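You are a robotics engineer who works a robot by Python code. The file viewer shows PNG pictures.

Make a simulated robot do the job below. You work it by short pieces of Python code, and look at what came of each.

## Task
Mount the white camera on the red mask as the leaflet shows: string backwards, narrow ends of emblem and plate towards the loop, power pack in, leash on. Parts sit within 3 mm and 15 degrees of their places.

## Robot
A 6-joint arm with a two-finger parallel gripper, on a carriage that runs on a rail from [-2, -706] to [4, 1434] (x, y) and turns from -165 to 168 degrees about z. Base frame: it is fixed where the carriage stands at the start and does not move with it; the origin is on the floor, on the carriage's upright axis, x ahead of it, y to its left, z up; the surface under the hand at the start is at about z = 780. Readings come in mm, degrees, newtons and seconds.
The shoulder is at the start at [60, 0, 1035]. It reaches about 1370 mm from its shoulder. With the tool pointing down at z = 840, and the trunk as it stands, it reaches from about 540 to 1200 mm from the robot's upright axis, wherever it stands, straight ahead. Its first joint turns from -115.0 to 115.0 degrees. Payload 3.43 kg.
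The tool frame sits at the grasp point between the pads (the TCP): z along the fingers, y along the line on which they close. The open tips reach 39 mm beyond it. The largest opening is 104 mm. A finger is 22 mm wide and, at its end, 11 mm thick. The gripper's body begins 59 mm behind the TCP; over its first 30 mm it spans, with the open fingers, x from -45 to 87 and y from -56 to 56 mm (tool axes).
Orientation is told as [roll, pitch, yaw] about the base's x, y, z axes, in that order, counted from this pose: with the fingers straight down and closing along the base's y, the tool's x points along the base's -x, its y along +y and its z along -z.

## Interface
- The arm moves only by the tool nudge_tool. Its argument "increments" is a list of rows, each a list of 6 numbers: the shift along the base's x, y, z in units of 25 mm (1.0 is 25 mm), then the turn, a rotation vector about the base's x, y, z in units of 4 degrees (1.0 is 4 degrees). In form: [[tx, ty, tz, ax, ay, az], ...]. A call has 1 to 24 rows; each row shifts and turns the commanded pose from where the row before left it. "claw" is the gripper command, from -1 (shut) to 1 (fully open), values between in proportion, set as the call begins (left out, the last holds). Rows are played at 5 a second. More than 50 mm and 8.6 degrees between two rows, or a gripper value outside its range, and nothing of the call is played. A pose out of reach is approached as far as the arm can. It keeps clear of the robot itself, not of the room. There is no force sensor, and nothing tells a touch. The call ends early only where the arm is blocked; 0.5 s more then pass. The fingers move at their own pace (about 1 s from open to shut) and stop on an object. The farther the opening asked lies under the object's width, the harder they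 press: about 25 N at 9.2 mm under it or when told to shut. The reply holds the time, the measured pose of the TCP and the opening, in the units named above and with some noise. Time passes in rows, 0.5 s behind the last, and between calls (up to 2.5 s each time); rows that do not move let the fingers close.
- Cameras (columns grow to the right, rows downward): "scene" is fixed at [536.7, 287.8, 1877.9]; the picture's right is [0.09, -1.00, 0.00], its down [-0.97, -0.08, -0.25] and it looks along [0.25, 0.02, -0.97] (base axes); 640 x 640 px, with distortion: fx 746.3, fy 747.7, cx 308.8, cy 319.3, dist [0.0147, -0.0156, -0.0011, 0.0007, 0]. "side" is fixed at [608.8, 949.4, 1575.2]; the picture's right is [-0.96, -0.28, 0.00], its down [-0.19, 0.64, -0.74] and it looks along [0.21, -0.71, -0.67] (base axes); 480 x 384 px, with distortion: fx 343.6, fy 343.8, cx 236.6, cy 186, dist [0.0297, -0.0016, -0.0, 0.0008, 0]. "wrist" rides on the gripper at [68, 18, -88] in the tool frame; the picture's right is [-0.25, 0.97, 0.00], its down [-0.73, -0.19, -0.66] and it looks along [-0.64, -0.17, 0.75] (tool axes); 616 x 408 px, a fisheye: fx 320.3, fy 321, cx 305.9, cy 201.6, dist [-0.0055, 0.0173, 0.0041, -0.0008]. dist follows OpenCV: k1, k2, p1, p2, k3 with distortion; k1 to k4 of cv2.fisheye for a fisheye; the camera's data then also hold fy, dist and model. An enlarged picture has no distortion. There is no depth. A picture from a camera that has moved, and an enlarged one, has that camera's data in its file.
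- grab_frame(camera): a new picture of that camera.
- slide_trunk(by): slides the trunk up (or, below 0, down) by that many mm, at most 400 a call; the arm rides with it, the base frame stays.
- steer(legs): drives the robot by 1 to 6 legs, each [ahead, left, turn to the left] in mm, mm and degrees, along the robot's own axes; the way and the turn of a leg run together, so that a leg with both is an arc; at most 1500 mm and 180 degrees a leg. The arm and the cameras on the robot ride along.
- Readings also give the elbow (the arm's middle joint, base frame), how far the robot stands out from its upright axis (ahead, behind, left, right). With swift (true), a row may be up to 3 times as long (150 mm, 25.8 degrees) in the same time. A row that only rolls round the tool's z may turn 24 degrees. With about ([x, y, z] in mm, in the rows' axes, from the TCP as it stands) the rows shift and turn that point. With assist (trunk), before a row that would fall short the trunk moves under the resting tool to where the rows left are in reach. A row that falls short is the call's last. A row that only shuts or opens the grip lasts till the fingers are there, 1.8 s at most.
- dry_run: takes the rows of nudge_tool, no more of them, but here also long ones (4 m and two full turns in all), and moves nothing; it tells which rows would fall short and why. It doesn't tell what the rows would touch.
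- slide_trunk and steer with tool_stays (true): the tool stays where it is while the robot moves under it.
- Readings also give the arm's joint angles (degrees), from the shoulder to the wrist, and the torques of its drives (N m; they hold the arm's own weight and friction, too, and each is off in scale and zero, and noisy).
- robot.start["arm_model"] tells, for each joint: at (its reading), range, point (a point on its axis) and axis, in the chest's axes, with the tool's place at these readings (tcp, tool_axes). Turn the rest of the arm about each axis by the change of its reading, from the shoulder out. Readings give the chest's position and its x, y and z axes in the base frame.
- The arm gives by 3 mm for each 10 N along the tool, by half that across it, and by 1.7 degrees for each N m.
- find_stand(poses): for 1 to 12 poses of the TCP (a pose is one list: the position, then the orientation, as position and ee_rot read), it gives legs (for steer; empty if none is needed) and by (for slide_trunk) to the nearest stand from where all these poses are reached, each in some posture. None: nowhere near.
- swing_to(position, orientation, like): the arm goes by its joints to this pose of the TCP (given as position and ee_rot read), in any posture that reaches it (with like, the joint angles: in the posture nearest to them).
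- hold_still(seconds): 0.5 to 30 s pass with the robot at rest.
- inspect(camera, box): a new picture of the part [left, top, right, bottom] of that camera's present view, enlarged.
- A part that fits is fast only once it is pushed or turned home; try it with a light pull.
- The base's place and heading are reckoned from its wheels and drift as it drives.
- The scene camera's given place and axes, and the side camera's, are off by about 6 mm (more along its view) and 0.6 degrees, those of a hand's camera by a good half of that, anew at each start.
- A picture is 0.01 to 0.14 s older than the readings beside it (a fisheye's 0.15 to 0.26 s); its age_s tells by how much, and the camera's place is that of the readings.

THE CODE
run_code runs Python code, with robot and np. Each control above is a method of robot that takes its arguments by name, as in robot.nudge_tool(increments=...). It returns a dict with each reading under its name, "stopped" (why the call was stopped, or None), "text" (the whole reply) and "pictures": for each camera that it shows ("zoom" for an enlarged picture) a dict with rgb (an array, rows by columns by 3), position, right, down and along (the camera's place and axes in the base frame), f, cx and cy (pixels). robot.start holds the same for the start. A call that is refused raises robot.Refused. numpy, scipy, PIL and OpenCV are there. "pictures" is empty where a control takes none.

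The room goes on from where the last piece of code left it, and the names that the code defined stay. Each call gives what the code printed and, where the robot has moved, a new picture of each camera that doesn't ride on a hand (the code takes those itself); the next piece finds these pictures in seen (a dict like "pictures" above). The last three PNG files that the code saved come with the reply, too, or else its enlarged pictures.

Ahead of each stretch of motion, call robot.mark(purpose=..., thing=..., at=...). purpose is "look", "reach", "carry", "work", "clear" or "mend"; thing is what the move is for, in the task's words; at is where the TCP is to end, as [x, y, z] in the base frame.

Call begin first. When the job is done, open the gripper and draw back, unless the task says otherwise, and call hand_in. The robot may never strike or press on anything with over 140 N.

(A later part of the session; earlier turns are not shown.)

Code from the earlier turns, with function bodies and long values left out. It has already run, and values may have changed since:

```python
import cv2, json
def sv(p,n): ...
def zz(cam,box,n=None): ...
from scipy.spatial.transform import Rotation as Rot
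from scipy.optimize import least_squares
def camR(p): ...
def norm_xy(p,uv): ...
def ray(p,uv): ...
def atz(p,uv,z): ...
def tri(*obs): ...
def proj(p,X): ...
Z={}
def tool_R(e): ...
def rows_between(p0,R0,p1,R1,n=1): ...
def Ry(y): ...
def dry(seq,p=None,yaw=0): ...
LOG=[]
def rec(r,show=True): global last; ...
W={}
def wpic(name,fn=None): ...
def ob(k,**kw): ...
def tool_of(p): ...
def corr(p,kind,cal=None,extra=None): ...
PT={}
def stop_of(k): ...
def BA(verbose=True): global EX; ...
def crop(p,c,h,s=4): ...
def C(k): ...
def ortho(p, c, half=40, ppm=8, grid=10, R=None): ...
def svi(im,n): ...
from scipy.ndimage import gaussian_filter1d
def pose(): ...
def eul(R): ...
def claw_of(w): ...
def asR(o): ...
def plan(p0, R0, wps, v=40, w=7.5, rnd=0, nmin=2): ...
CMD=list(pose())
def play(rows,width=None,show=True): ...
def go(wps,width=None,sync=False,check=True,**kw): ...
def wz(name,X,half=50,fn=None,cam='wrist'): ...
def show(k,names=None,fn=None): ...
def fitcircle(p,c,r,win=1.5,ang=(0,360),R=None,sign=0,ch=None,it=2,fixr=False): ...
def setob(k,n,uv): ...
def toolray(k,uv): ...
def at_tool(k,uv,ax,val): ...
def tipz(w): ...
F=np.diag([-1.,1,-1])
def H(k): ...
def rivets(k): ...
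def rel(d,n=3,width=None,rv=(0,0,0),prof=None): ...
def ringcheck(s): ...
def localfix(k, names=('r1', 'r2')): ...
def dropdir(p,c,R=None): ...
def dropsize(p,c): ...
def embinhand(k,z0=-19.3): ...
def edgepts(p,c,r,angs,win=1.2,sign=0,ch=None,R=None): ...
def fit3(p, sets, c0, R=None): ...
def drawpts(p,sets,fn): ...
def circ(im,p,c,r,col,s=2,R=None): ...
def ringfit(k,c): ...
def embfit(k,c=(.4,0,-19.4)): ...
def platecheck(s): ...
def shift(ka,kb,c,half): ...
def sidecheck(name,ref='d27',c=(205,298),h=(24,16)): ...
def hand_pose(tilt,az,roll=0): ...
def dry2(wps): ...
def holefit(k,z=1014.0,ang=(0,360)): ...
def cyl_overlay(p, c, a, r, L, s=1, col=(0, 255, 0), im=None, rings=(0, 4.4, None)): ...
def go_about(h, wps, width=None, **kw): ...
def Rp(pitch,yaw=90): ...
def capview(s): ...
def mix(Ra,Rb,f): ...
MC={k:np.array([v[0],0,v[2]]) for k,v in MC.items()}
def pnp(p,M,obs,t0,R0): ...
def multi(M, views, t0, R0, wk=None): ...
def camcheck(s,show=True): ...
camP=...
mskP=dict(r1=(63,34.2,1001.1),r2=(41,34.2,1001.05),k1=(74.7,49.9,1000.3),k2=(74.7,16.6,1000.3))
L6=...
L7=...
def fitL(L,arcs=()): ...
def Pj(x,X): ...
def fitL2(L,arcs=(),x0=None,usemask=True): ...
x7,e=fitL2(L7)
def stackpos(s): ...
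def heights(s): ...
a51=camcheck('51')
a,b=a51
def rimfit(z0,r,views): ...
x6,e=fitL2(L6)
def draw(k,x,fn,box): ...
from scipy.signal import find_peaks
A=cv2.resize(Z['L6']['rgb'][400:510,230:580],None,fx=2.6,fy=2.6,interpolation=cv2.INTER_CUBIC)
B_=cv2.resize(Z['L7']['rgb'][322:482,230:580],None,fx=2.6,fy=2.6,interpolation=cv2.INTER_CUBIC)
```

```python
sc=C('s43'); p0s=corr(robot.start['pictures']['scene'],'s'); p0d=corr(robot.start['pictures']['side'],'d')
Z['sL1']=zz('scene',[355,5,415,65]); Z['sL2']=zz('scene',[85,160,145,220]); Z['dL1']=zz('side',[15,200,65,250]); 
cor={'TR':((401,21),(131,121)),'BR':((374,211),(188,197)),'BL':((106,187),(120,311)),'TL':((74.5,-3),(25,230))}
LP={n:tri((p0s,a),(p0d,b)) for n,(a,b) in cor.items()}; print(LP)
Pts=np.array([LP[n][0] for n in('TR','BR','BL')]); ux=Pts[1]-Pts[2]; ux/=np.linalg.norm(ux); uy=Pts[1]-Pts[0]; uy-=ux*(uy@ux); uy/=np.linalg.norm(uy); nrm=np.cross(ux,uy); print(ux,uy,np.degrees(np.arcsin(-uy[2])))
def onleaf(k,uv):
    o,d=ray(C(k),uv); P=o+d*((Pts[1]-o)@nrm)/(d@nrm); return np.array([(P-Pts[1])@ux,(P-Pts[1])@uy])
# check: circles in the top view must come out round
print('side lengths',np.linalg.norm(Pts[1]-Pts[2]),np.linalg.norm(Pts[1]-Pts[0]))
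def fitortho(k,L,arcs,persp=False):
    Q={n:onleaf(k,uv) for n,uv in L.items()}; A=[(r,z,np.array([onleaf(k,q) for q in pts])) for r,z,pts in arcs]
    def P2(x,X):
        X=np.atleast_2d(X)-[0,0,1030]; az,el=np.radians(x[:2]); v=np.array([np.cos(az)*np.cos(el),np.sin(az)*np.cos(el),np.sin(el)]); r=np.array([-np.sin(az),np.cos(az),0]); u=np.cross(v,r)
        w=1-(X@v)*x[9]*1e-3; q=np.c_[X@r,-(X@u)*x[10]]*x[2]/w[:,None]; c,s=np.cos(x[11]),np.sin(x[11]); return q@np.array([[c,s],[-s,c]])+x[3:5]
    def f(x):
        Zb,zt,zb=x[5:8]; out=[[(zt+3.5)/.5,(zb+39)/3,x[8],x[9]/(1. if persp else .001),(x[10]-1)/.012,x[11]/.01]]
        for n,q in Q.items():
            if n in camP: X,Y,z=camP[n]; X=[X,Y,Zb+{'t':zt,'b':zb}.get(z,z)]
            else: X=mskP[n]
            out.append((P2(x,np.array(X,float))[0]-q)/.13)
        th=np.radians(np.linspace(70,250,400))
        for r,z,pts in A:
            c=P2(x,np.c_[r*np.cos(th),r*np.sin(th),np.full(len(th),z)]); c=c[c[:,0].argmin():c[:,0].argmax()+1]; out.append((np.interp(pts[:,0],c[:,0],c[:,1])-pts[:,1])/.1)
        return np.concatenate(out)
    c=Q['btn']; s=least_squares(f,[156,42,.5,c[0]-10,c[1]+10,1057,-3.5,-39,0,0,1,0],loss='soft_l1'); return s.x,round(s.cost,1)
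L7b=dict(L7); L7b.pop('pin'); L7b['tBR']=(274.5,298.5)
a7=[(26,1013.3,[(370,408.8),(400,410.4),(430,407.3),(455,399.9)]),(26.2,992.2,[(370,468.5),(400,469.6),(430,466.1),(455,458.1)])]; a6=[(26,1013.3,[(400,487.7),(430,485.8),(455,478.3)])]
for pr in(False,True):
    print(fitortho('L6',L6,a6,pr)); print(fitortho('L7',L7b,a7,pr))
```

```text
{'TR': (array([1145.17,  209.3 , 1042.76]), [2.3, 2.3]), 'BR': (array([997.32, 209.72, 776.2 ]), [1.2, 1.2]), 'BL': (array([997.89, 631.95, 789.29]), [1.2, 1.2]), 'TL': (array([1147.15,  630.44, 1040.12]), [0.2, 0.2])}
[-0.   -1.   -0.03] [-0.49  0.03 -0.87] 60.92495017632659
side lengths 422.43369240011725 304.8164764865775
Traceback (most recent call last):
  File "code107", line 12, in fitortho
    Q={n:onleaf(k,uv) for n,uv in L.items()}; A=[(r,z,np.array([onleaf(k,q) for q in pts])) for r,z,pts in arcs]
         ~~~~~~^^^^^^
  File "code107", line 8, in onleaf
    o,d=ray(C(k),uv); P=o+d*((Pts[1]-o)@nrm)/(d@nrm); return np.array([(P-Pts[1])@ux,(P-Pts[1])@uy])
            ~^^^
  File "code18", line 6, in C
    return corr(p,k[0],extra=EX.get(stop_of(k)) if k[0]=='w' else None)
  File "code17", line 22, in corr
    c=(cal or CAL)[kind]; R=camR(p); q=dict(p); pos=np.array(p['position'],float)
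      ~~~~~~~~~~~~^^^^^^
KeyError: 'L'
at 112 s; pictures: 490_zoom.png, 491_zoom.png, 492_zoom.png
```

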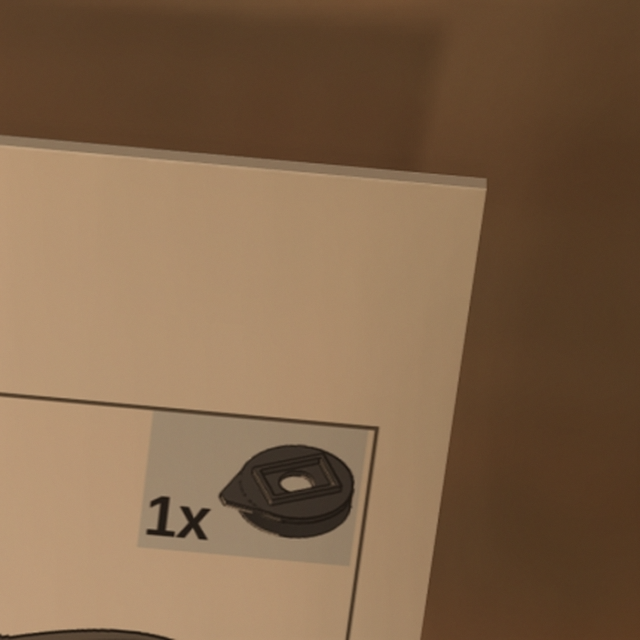

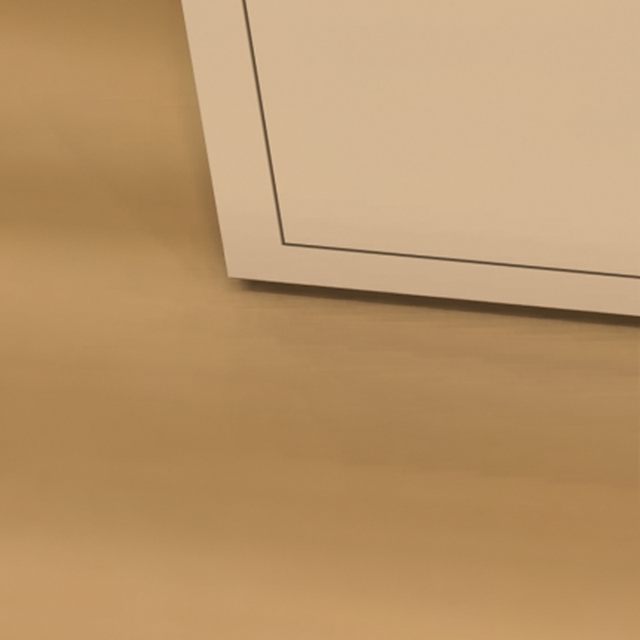

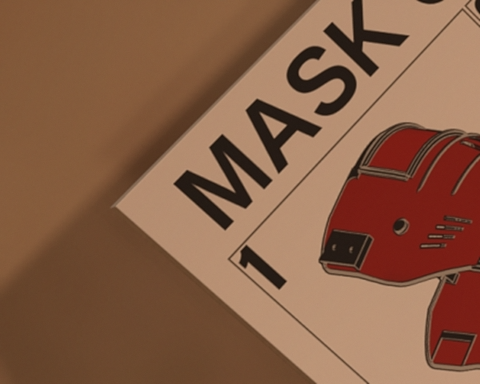

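```python
print(last['text'][:900] if isinstance(last,dict) and 'text' in last else last)
print(list(Z.keys())); print(PT.keys())
from PIL import Image
p=robot.grab_frame(camera='scene')['pictures']['scene']; Image.fromarray(p['rgb']).resize((1280,1280),Image.LANCZOS).save('sc.png')
p=robot.grab_frame(camera='side')['pictures']['side']; Image.fromarray(p['rgb']).resize((1200,960),Image.LANCZOS).save('sd.png')
```

```text
clock: 111.5
position: [789.8, 141.5, 1065.2]
ee_rot: [-0.8, -0.2, -91.0]
gripper_width: 35.9
joint angles: [16.0, 32.5, 0.0, 106.0, -0.1, 42.3, 100.1]
joint torques: [1.73, -32.17, 1.17, -1.29, 0.2, -0.17, -0.47]
elbow: [458.9, 88.5, 1594.5]
joints allow a turn about the tool's z of: [70.0, -270.0]
trunk travel left (down, up): [-650.0, 340.0]
robot x, y, heading: [-0.2, 2.2, 24.9]
stands out: [849.0, 520.0, 1563.0, 904.0]
chest position: [-1.5, 0.4, 1035.6]
chest axes: [[0.9063, 0.4226, 0.001], [-0.4226, 0.9063, -0.0003], [-0.001, -0.0002, 1.0]]
['s_mask', 'd_mask', 's_cam', 's_ring', 's_plate', 'd_parts', 'd_cam', 'd_ring', 'd_plate', 'w0_a', 'w0_b', 'w0_c', 'd_hand', 's_hand', 'w1_mask', 'w1_base', 'w1_parts', 'w1_ring', 'w1_cam', 's1_emb', 's_pack', 'd_far', 'd1_hand', 's1_hand', 'w1_fL', 'w1_fR', 'w2_ring', 'w2_cam', 'w2_emb', 'w2_plate', 'w2_fL', 'w2_fR', 'd2_hand', 'w3_ring', 'w4_ring', 'w5_ring', 'd5_cap', 'w5_cap', 'w5_loop', 'w6_mask', 'd6_cap', 'w6_ring', 'd7', 's7', 'w7_riv', 'w7_ring', 'w7_cap', 'w8_riv', 'w8_ring', 'd8', 's8', 'w8_cap', 'd8b', 'w9_riv', 'w9_ring', 'd9', 's_emb', 'd9_cap', 'w9_cap', 'd10', 'w10_emb', 'w10_FL', 's10_cap', 'w11_emb', 'w12_emb', 'w13_ring', 'd13', 'w14_ring', 'd14', 'w15_ring', 'w16_ring', 's_plate2', 'w17_ring', 'w18_ring', 'w19_ring', 'd19', 'w20_plate', 'w20_cam', 'w20_pack', 's20_mask', 'w21_plate', 'w22_pl',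 'd22', 'w22_riv', 's22', 'w23_pl', 'w23_riv', 'd23', 'w24_pl', 'w24_riv', 'd24', 's24', 'w24_cap', 'w25_pl', 'w25_riv', 'd25', 's25', 'w26_pl', 'w26_riv', 'd26', 'w27_pl', 'w27_riv', 'd27', 'd28', 'd29', 'w29_pl', 'w30_st', 'd30', 'w30_riv', 'w30_cap', 's30', 'w31_cap', 'w31_pl', 'w32_cap', 'w33_cap', 'w34_cap', 'd34', 'w35_cap', 'd35', 'w36_cap', 's36', 'w36_pl', 'w36_riv', 's36b', 'd36', 'w37_cap', 'w38_cap', 'w39_cap', 's39', 's39b', 'w39b', 's40', 'w40b', 's41', 'w41', 's_cam2', 's42', 's43', 'w43_cam', 'd43', 'w44_cam', 'w45_cam', 'd45', 's45', 'd45b', 'w45_riv', 's46', 'd46b', 'w46_riv', 'w46_cam', 'd46c', 's_bar', 'd_bar', 's47', 'd47b', 'w47_riv', 'w47_cam', 'L6', 'L7', 's48', 'd48b', 'w48_riv', 'w48_cam', 's49', 'd49b', 'w49_riv', 'w49_cam', 'd50b', 's50', 'w50_riv', 'w50_cam', 's51', 'd51b', 'w51_riv', 'w51_cam', 'd52', 's52', 'L8', 'sL1', 'sL2', 'dL1']
dict_keys(['FL', 'NL', 'NR', 'btn', 'cap', 'clamp', 'emb', 'g2', 'pin', 'r1', 'r2', 'ring', 'stud', 'hole', 'bBL', 'bBR', 'bFL', 'bFR'])
at 112 s; pictures: sc.png, sd.png
```

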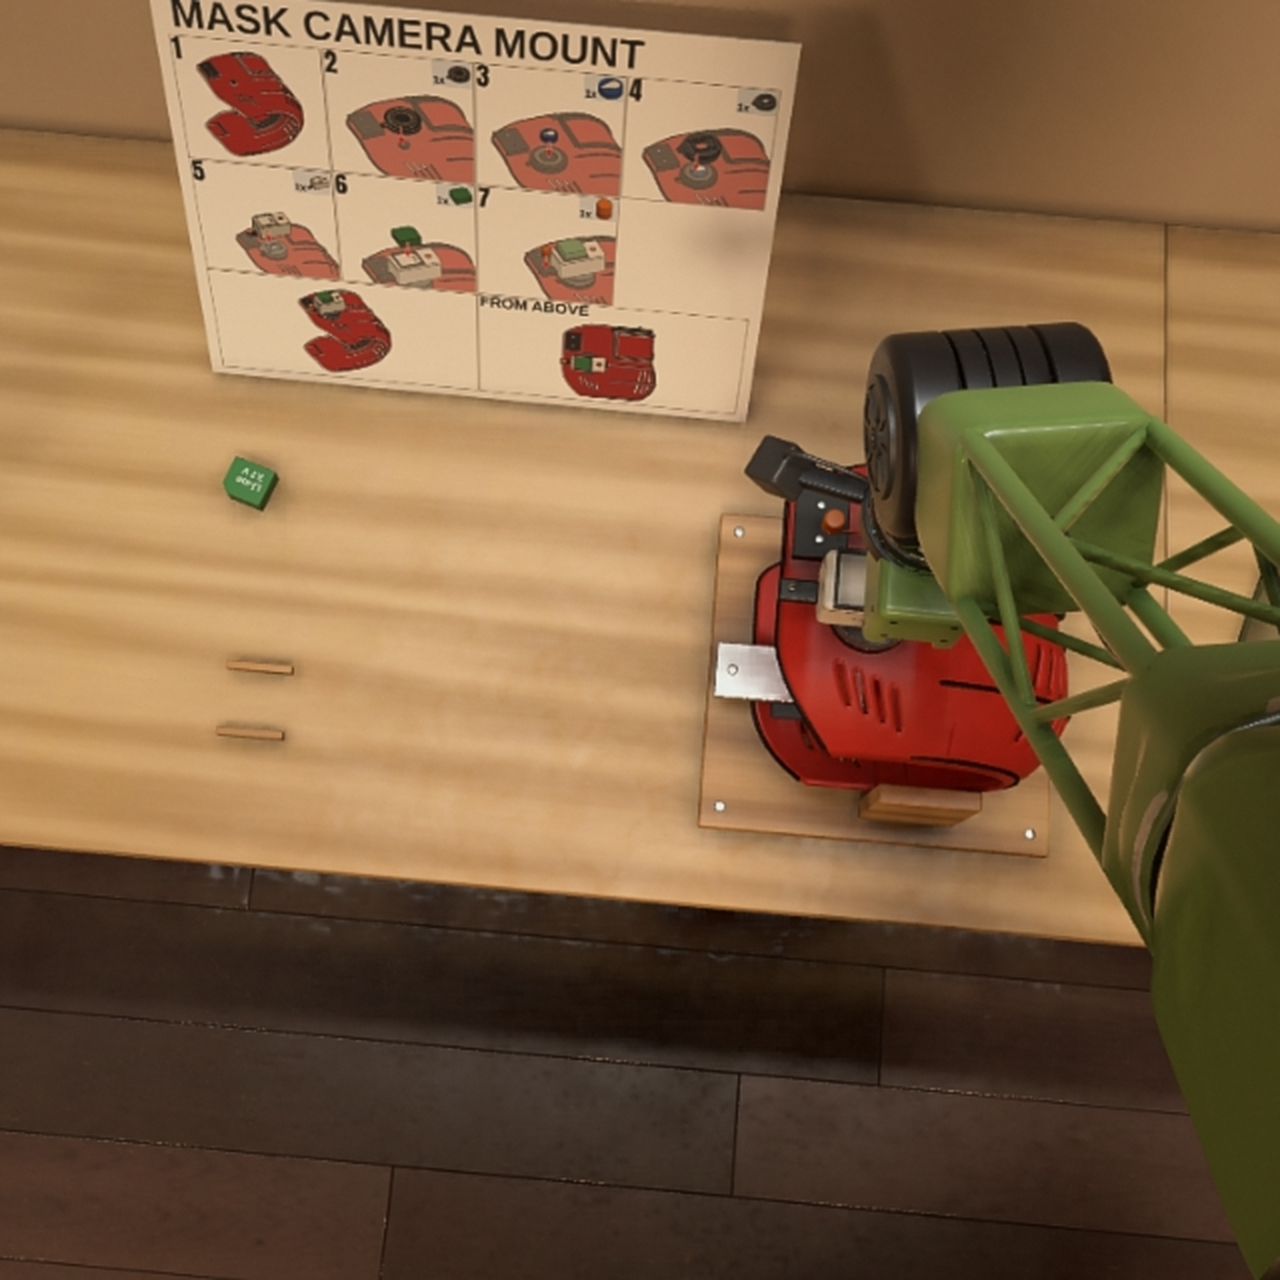

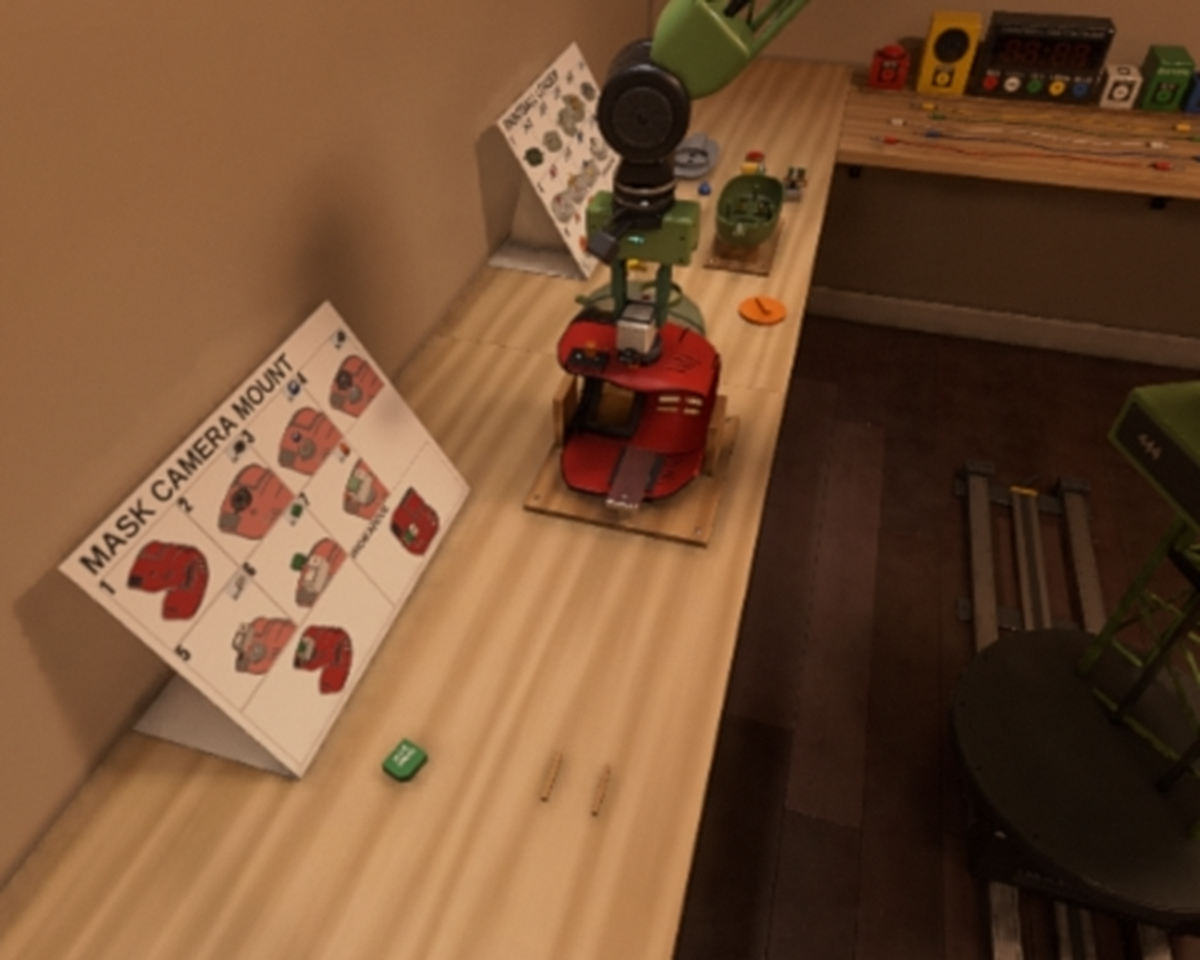

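```python
print(MC)
Z['sP']=zz('scene',[100,216,150,266],'a.png'); Z['dP']=zz('side',[144,286,180,322],'b.png')
Z['sFA']=zz('scene',[274,154,334,208],'c.png')
```

```text
{'btn': array([33.92,  0.  , -2.94]), 'g2': array([10.99,  0.  , -3.3 ]), 'pin': array([-40.81,   0.  , -29.85]), 'bFL': array([19.2, 17.6,  0. ]), 'bFR': array([ 19.2, -17.6,   0. ]), 'bBR': array([-19.2, -17.6,   0. ]), 'bBL': array([-19.2,  17.6,   0. ])}
at 112 s; pictures: a.png, b.png, c.png
```

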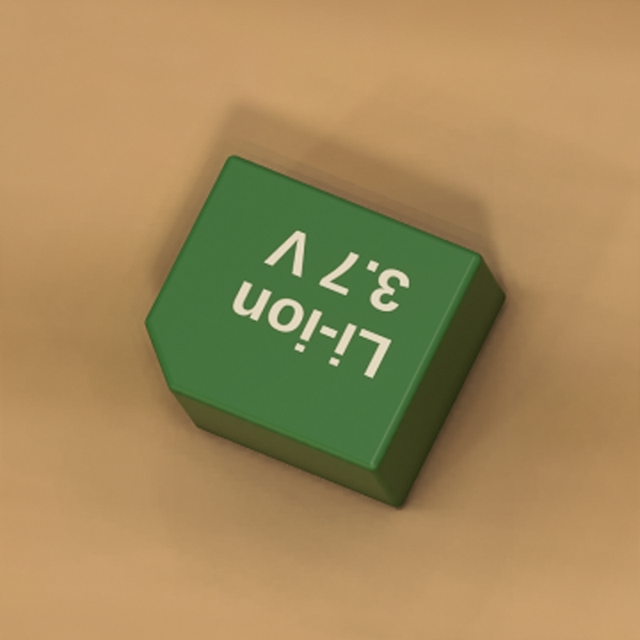

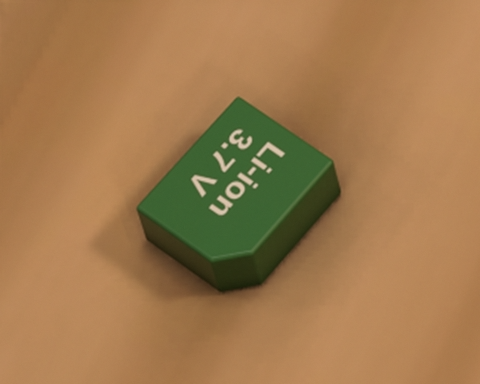

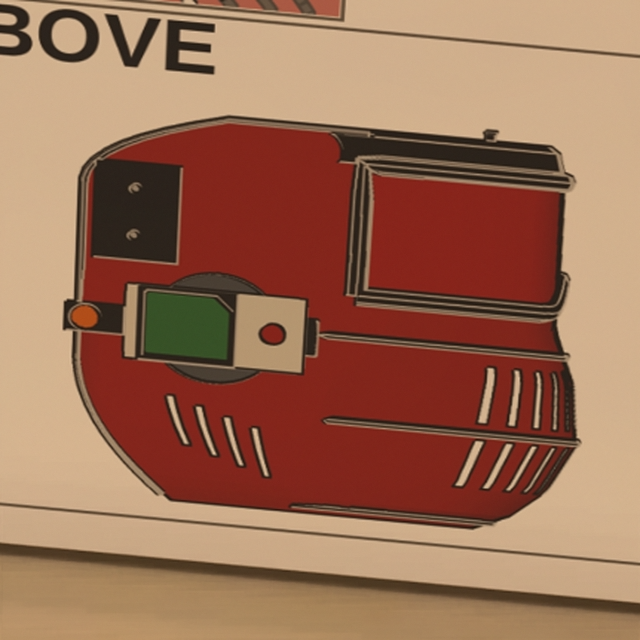

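```python
S={'A':(231,155),'B':(479,254),'C':(374,469),'D':(170,388),'E':(145,323),'Cb':(401,508),'Db':(199,428)}
D={'A':(137,209),'B':(238,96),'C':(333,162),'D':(253,252),'E':(211,260),'Cb':(341,194),'Db':(262,284)}
PK={}
for n in S:
    X,e=tri((C('sP'),S[n]),(C('dP'),D[n])); PK[n]=X; print(n,X,e)
for a,b in('AB','BC','CD','DE','EA'):
    d=PK[a]-PK[b]; print(a,b,np.linalg.norm(d).round(1),np.degrees(np.arctan2(d[1],d[0])).round(1))
print(CMD[0],eul(CMD[1]),pose()[0],eul(pose()[1]))
Z['w53_cam']=zz('wrist',[200,0,410,260],'c.png'); Z['s53']=zz('scene',[385,262,445,322],'a.png'); Z['d53b']=zz('side',[240,117,272,150],'b.png')
```

```text
A [928.14 601.24 795.64] [0.2, 0.2]
B [917.91 569.65 796.46] [0.1, 0.1]
C [890.2  578.52 795.67] [0.1, 0.1]
D [898.03 603.94 796.5 ] [0.0, 0.0]
E [906.14 608.19 796.33] [0.1, 0.1]
Cb [890.3  578.53 781.2 ] [0.1, 0.1]
Db [898.14 604.02 781.97] [0.0, 0.0]
A B 33.2 72.1
B C 29.1 -17.7
C D 26.6 -107.1
D E 9.2 -152.3
E A 23.1 162.5
[ 792.62  144.04 1053.04] [ -1.41  -0.33 -91.48] [ 788.44  141.67 1064.83] [ -0.76  -0.4  -91.09]
at 112 s; pictures: c.png, a.png, b.png
```

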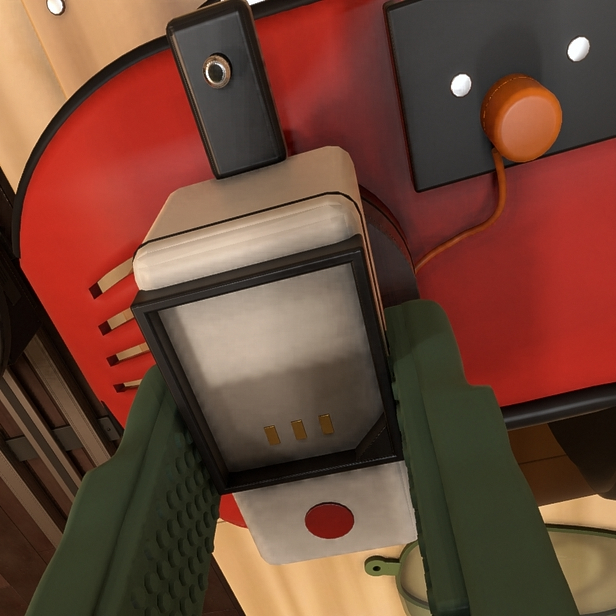

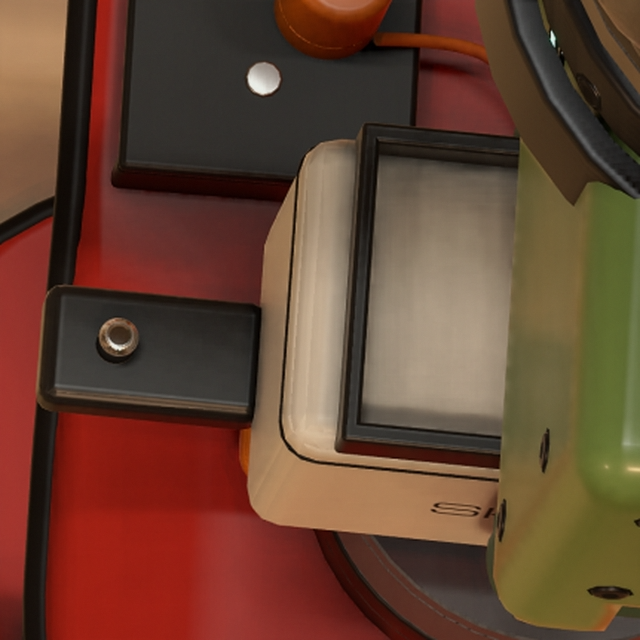

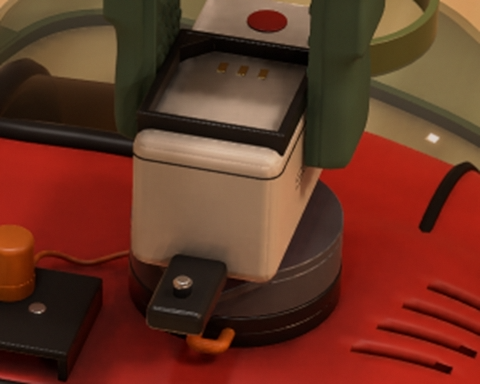

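```python
robot.mark(purpose='clear',thing='white camera',at=[791,143,1108])
r=play([[0,0,0,0,0,0]],width=50)
r=rel([0,0,55],prof=[.5,1,1,.7])
Z['s54']=zz('scene',[385,262,445,322],'a.png'); Z['d54b']=zz('side',[240,117,272,150],'b.png'); Z['w54_cam']=zz('wrist',[220,30,440,250],'c.png')
print(stackpos('54'),stackpos('53'))
```

```text
t 112.4 pos [791.6, 140.2, 1053.7] rot [-1.2, -0.3, -91.0] w 50.6 stop None 
  q [16.1, 33.1, 0.0, 106.4, 0.0, 41.8, 100.0] tq [1.26, -50.87, 1.7, -10.6, 0.08, -0.18, -0.36]
  cam-pose [ 789.71  141.52 1054.69] [ -1.28  -0.3  -91.04] lag(cmd-is) [ 2.9   2.52 -1.65] [-0.02  0.13 -0.45]
t 113.7 pos [790.1, 141.8, 1107.9] rot [-1.2, -0.3, -91.0] w 50.6 stop None 
  q [16.0, 30.2, 0.0, 103.7, -0.1, 47.5, 100.0] tq [2.71, -51.26, 0.74, -12.51, 0.25, 0.02, -0.36]
  cam-pose [ 791.42  142.77 1108.7 ] [ -1.36  -0.29 -91.09] lag(cmd-is) [ 1.19  1.27 -0.66] [-0.04  0.05 -0.39]
(array([17.95,  4.43]), array([19.1 , -9.88])) (array([1.01, 2.  ]), array([ 2.77, -0.07]))
at 114 s; pictures: scene, side, a.png, b.png, c.png
```

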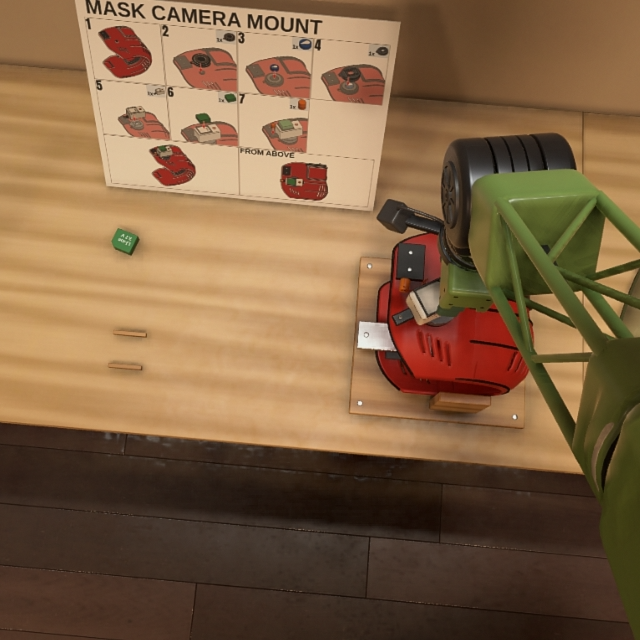

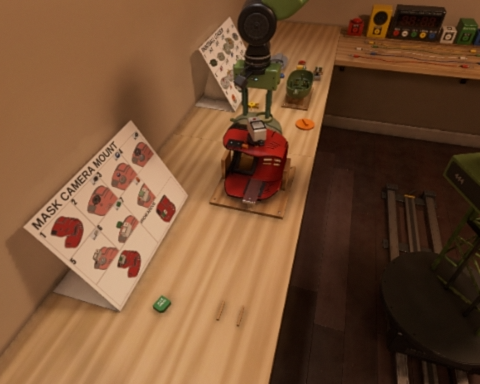

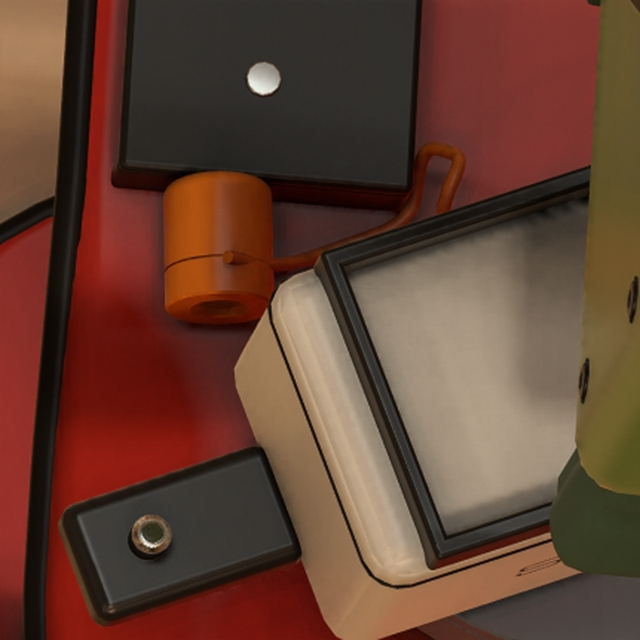

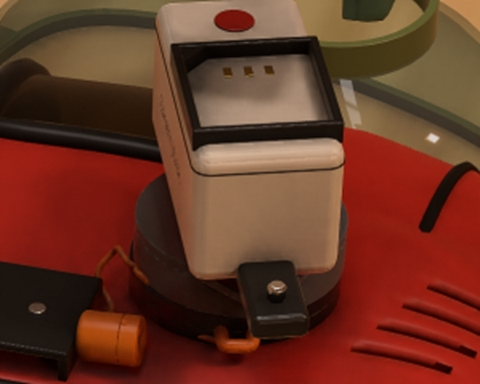

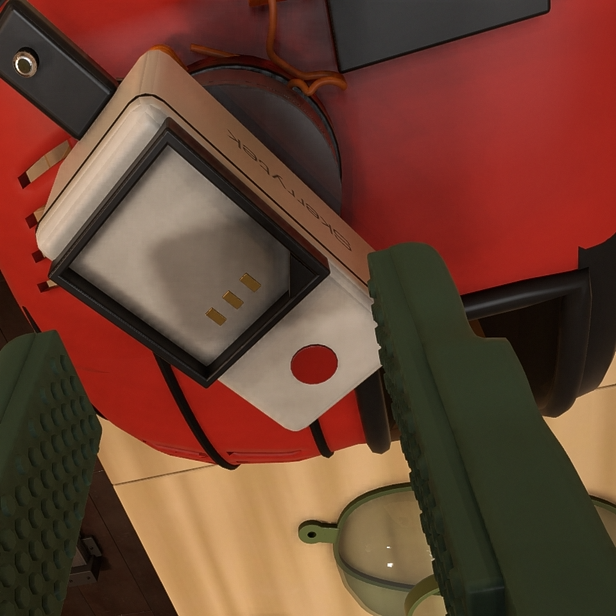

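```python
Z['s54w']=zz('scene',[380,250,470,340],'a.png'); Z['d54c']=zz('side',[238,130,270,156],'b.png'); Z['w54_w']=zz('wrist',[220,0,400,110],'c.png')
print([ (l['clock'],l['joint torques']) for l in LOG[-6:]])
```

```text
[(109.2, [2.3, -47.99, 0.91, -9.86, 0.02, -0.24, -0.35]), (109.7, [1.18, -50.72, 0.76, -10.51, -0.03, 0.2, -0.35]), (110.2, [0.84, -51.99, 1.15, -11.32, 0.06, 0.04, -0.48]), (111.5, [1.73, -32.17, 1.17, -1.29, 0.2, -0.17, -0.47]), (112.4, [1.26, -50.87, 1.7, -10.6, 0.08, -0.18, -0.36]), (113.7, [2.71, -51.26, 0.74, -12.51, 0.25, 0.02, -0.36])]
at 115 s; pictures: a.png, b.png, c.png
```

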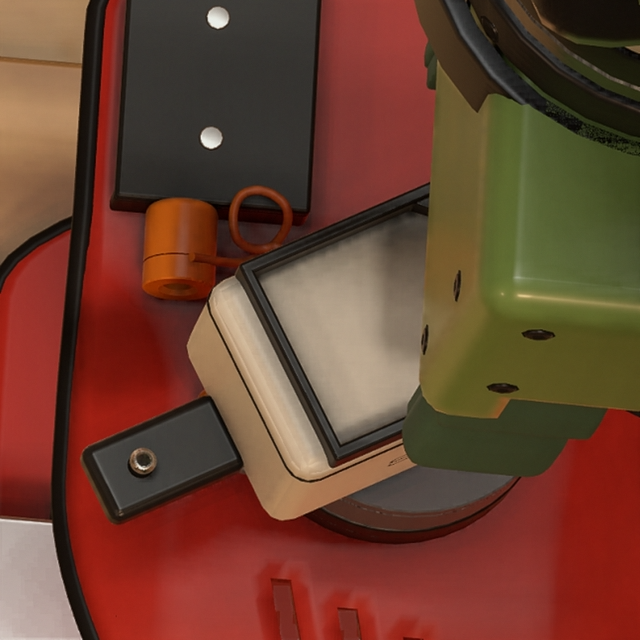

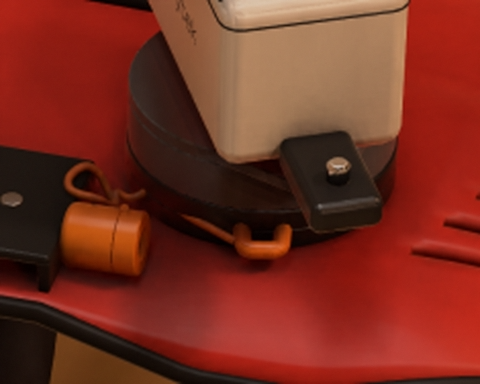

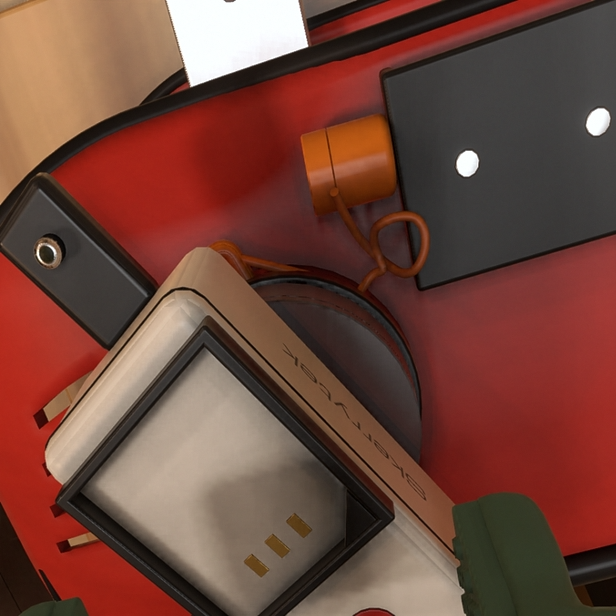

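```python
Z['d55a']=zz('side',[244,134,266,152]); Z['w55a']=zz('wrist',[270,10,350,90]); Z['s55a']=zz('scene',[400,300,450,335])
def big(k,n,gam=.6,s=1.0):
    im=(255*(Z[k]['rgb']/255.)**gam).astype(np.uint8)
    if s!=1: im=cv2.resize(im,None,fx=s,fy=s,interpolation=cv2.INTER_CUBIC)
    svi(im,n)
big('d55a','a.png',s=2); big('w55a','b.png',s=1.5); big('s55a','c.png',s=1.5)
```

```text
at 115 s; pictures: a.png, b.png, c.png
```

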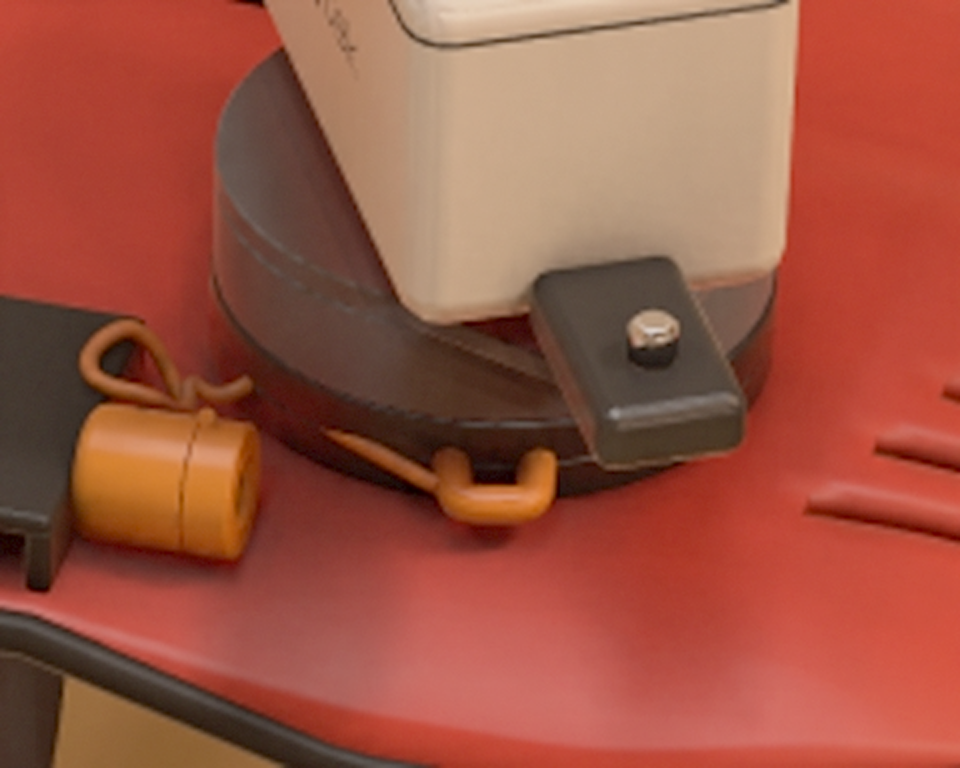

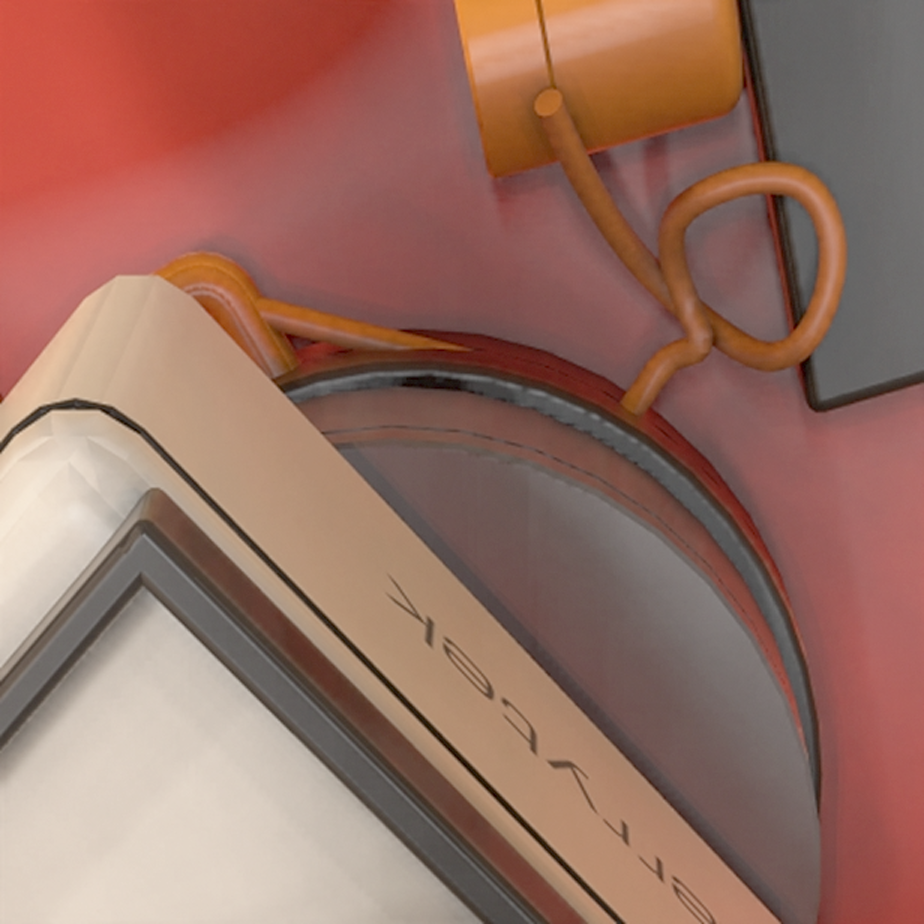

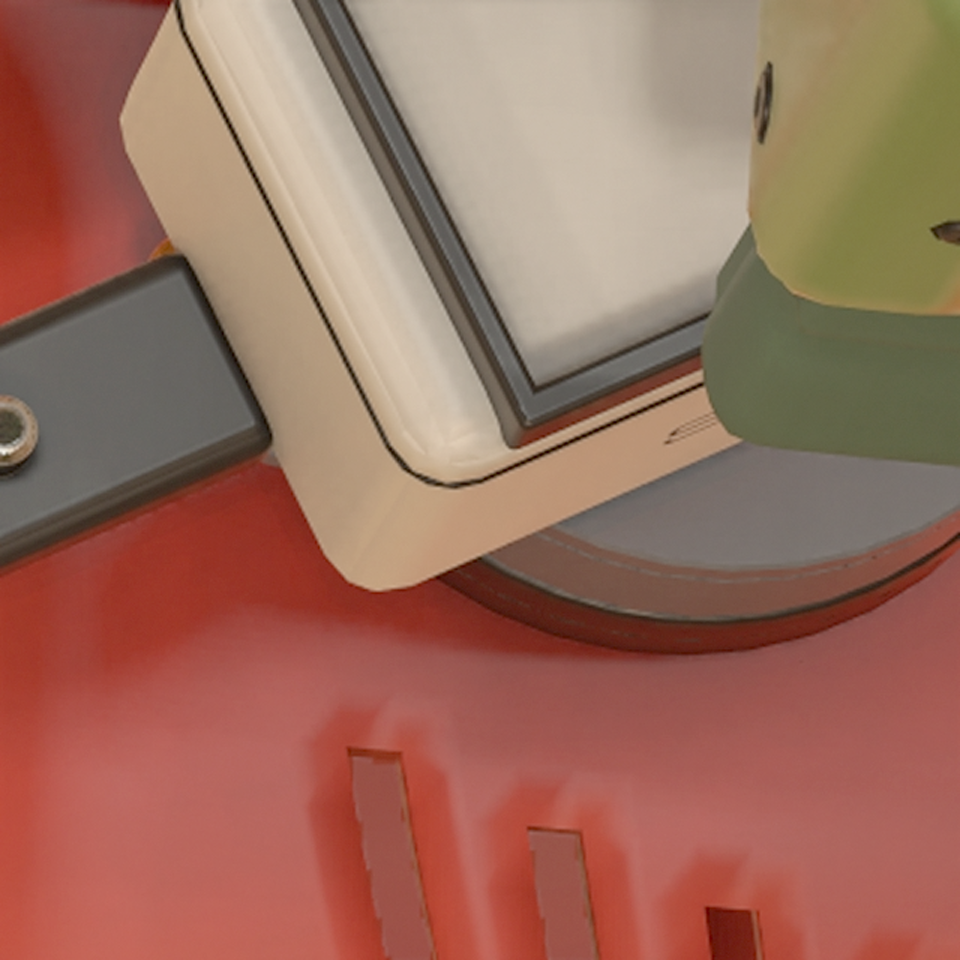

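```python
for k,pts in(('d55a',[(455/2,513/2),(543/2,508/2),(455/2,458/2),(540/2,460/2)]),('d53b',[(196,344),(226,347),(229,333)])):
    for z in(996,998):
        P=[atz(C(k),uv,z) for uv in pts]; print(k,z,[p[:2].round(1) for p in P],np.degrees(np.arctan2(*(((P[0]+P[1])/2)[:2]-[790.25,142.2])[::-1])).round(1))
# camera
vs=[('s54',{'bBL':(317,261),'bBR':(435,561),'pin':(151,534)},1.5),('d54b',{'bBL':(193,131),'bBR':(342,124),'bFL':(172,42),'bFR':(317,36),'pin':(277,287),'btn':(233,20)},1.5),('w54_cam',{'bBL':(167,123),'bBR':(50,272),'bFR':(207,386),'bFL':(329,272),'pin':(23,62),'btn':(313,364)},2)]
a,b,c,e=multi(MC,vs,[785,153,1056],Ry(-65)@F.T if False else Rot.from_euler('z',-65,degrees=True).as_matrix()); print(a,Rot.from_matrix(b).as_euler('xyz',degrees=True),c,e,'foot',a+b@[10.9,0,-42.5],'pin',a+b@MC['pin'])
im=[]
for k in('d52','d47b','d45b','d36'):
    im.append(cv2.resize((255*(Z[k]['rgb']/255.)**.6).astype(np.uint8),(600,480),interpolation=cv2.INTER_CUBIC))
svi(np.vstack([np.hstack(im[:2]),np.hstack(im[2:])]),'a.png')
```

```text
d55a 996 [array([785.6, 175.2]), array([778.1, 172.3]), array([787.7, 166.9]), array([780.1, 165.1])] 104.9
d55a 998 [array([785. , 177.9]), array([777.5, 175. ]), array([787.1, 169.6]), array([779.5, 167.8])] 104.7
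d53b 996 [array([791.7, 174.1]), array([784.3, 173.3]), array([785. , 167.5])] 94.1
d53b 998 [array([791. , 176.7]), array([783.7, 176. ]), array([784.4, 170.2])] 94.8
[ 784.12  151.89 1057.67] [  2.86  -0.16 -65.01] [-0.85  3.52 -0.45] 18.1 foot [ 790.7   142.8  1015.26] pin [ 768.27  189.44 1027.75]
at 115 s; pictures: a.png
```

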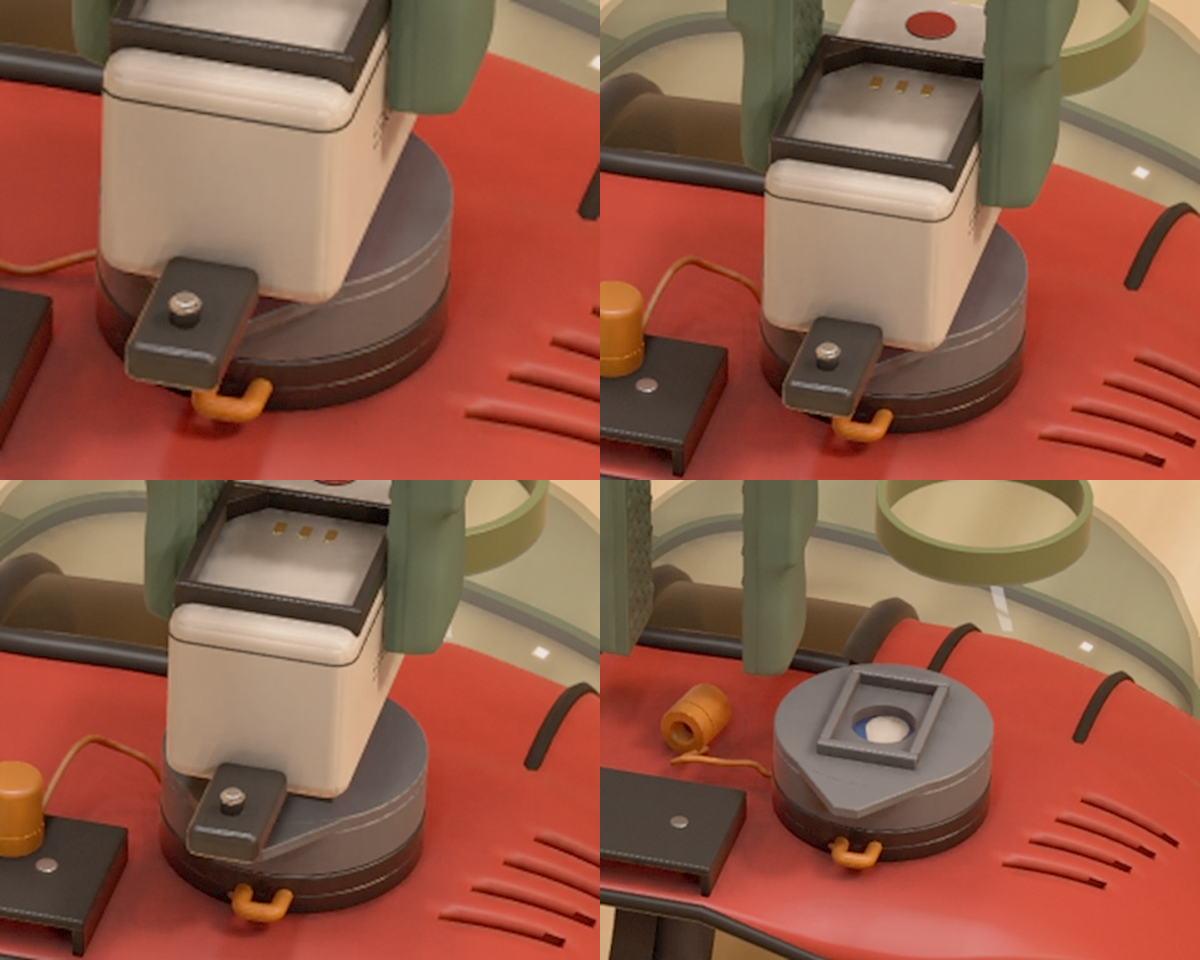

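```python
ims=[]
for i in range(4):
    Z['w56_%d'%i]=zz('wrist',[260,0,370,110]); ims.append(cv2.resize((255*(Z['w56_%d'%i]['rgb']/255.)**.7).astype(np.uint8),(600,600)))
    if i<3: r=robot.hold_still(seconds=0.7)
svi(np.vstack([np.hstack(ims[:2]),np.hstack(ims[2:])]),'a.png')
def sheet(keys,n,cols=3,size=(420,420),gam=.7):
    ims=[]
    for k in keys:
        im=(255*((Z[k] if k in Z else W[k])['rgb']/255.)**gam).astype(np.uint8); s=min(size[0]/im.shape[1],size[1]/im.shape[0]); im=cv2.resize(im,None,fx=s,fy=s,interpolation=cv2.INTER_AREA if s<1 else cv2.INTER_CUBIC)
        c=np.zeros((size[1],size[0],3),np.uint8); c[:im.shape[0],:im.shape[1]]=im[:size[1],:size[0]]; cv2.putText(c,k,(5,18),0,.6,(255,255,0),2); ims.append(c)
    while len(ims)%cols: ims.append(np.zeros_like(ims[0]))
    svi(np.vstack([np.hstack(ims[i:i+cols]) for i in range(0,len(ims),cols)]),n)
sheet(['s_ring','w2_ring','w3_ring','w4_ring','w5_ring','d5_cap','w5_loop','w6_ring','w7_ring'],'b.png')
sheet(['w9_ring','d9','w13_ring','w17_ring','d19','s20_mask','d24','d30','s36'],'c.png')
for k,pts in(('d55a',[(420/2,330/2),(545/2,385/2)]),('d36',[((790-600)*.8,(770-480)*.8),((835-600)*.8,(810-480)*.8)])):
    P=[atz(C(k),uv,1013.3) for uv in pts]; print(k,Z[k]['rgb'].shape,P,np.degrees(np.arctan2(*(P[1]-P[0])[1::-1])))
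```

```text
d55a (384, 480, 3) [array([ 790.16,  172.12, 1013.3 ]), array([ 777.29,  177.35, 1013.3 ])] 157.87597983195852
d36 (384, 480, 3) [array([ 806.82,  166.39, 1013.3 ]), array([ 792.67,  179.18, 1013.3 ])] 137.89775766514157
at 117 s; pictures: scene, side, a.png, b.png, c.png
```

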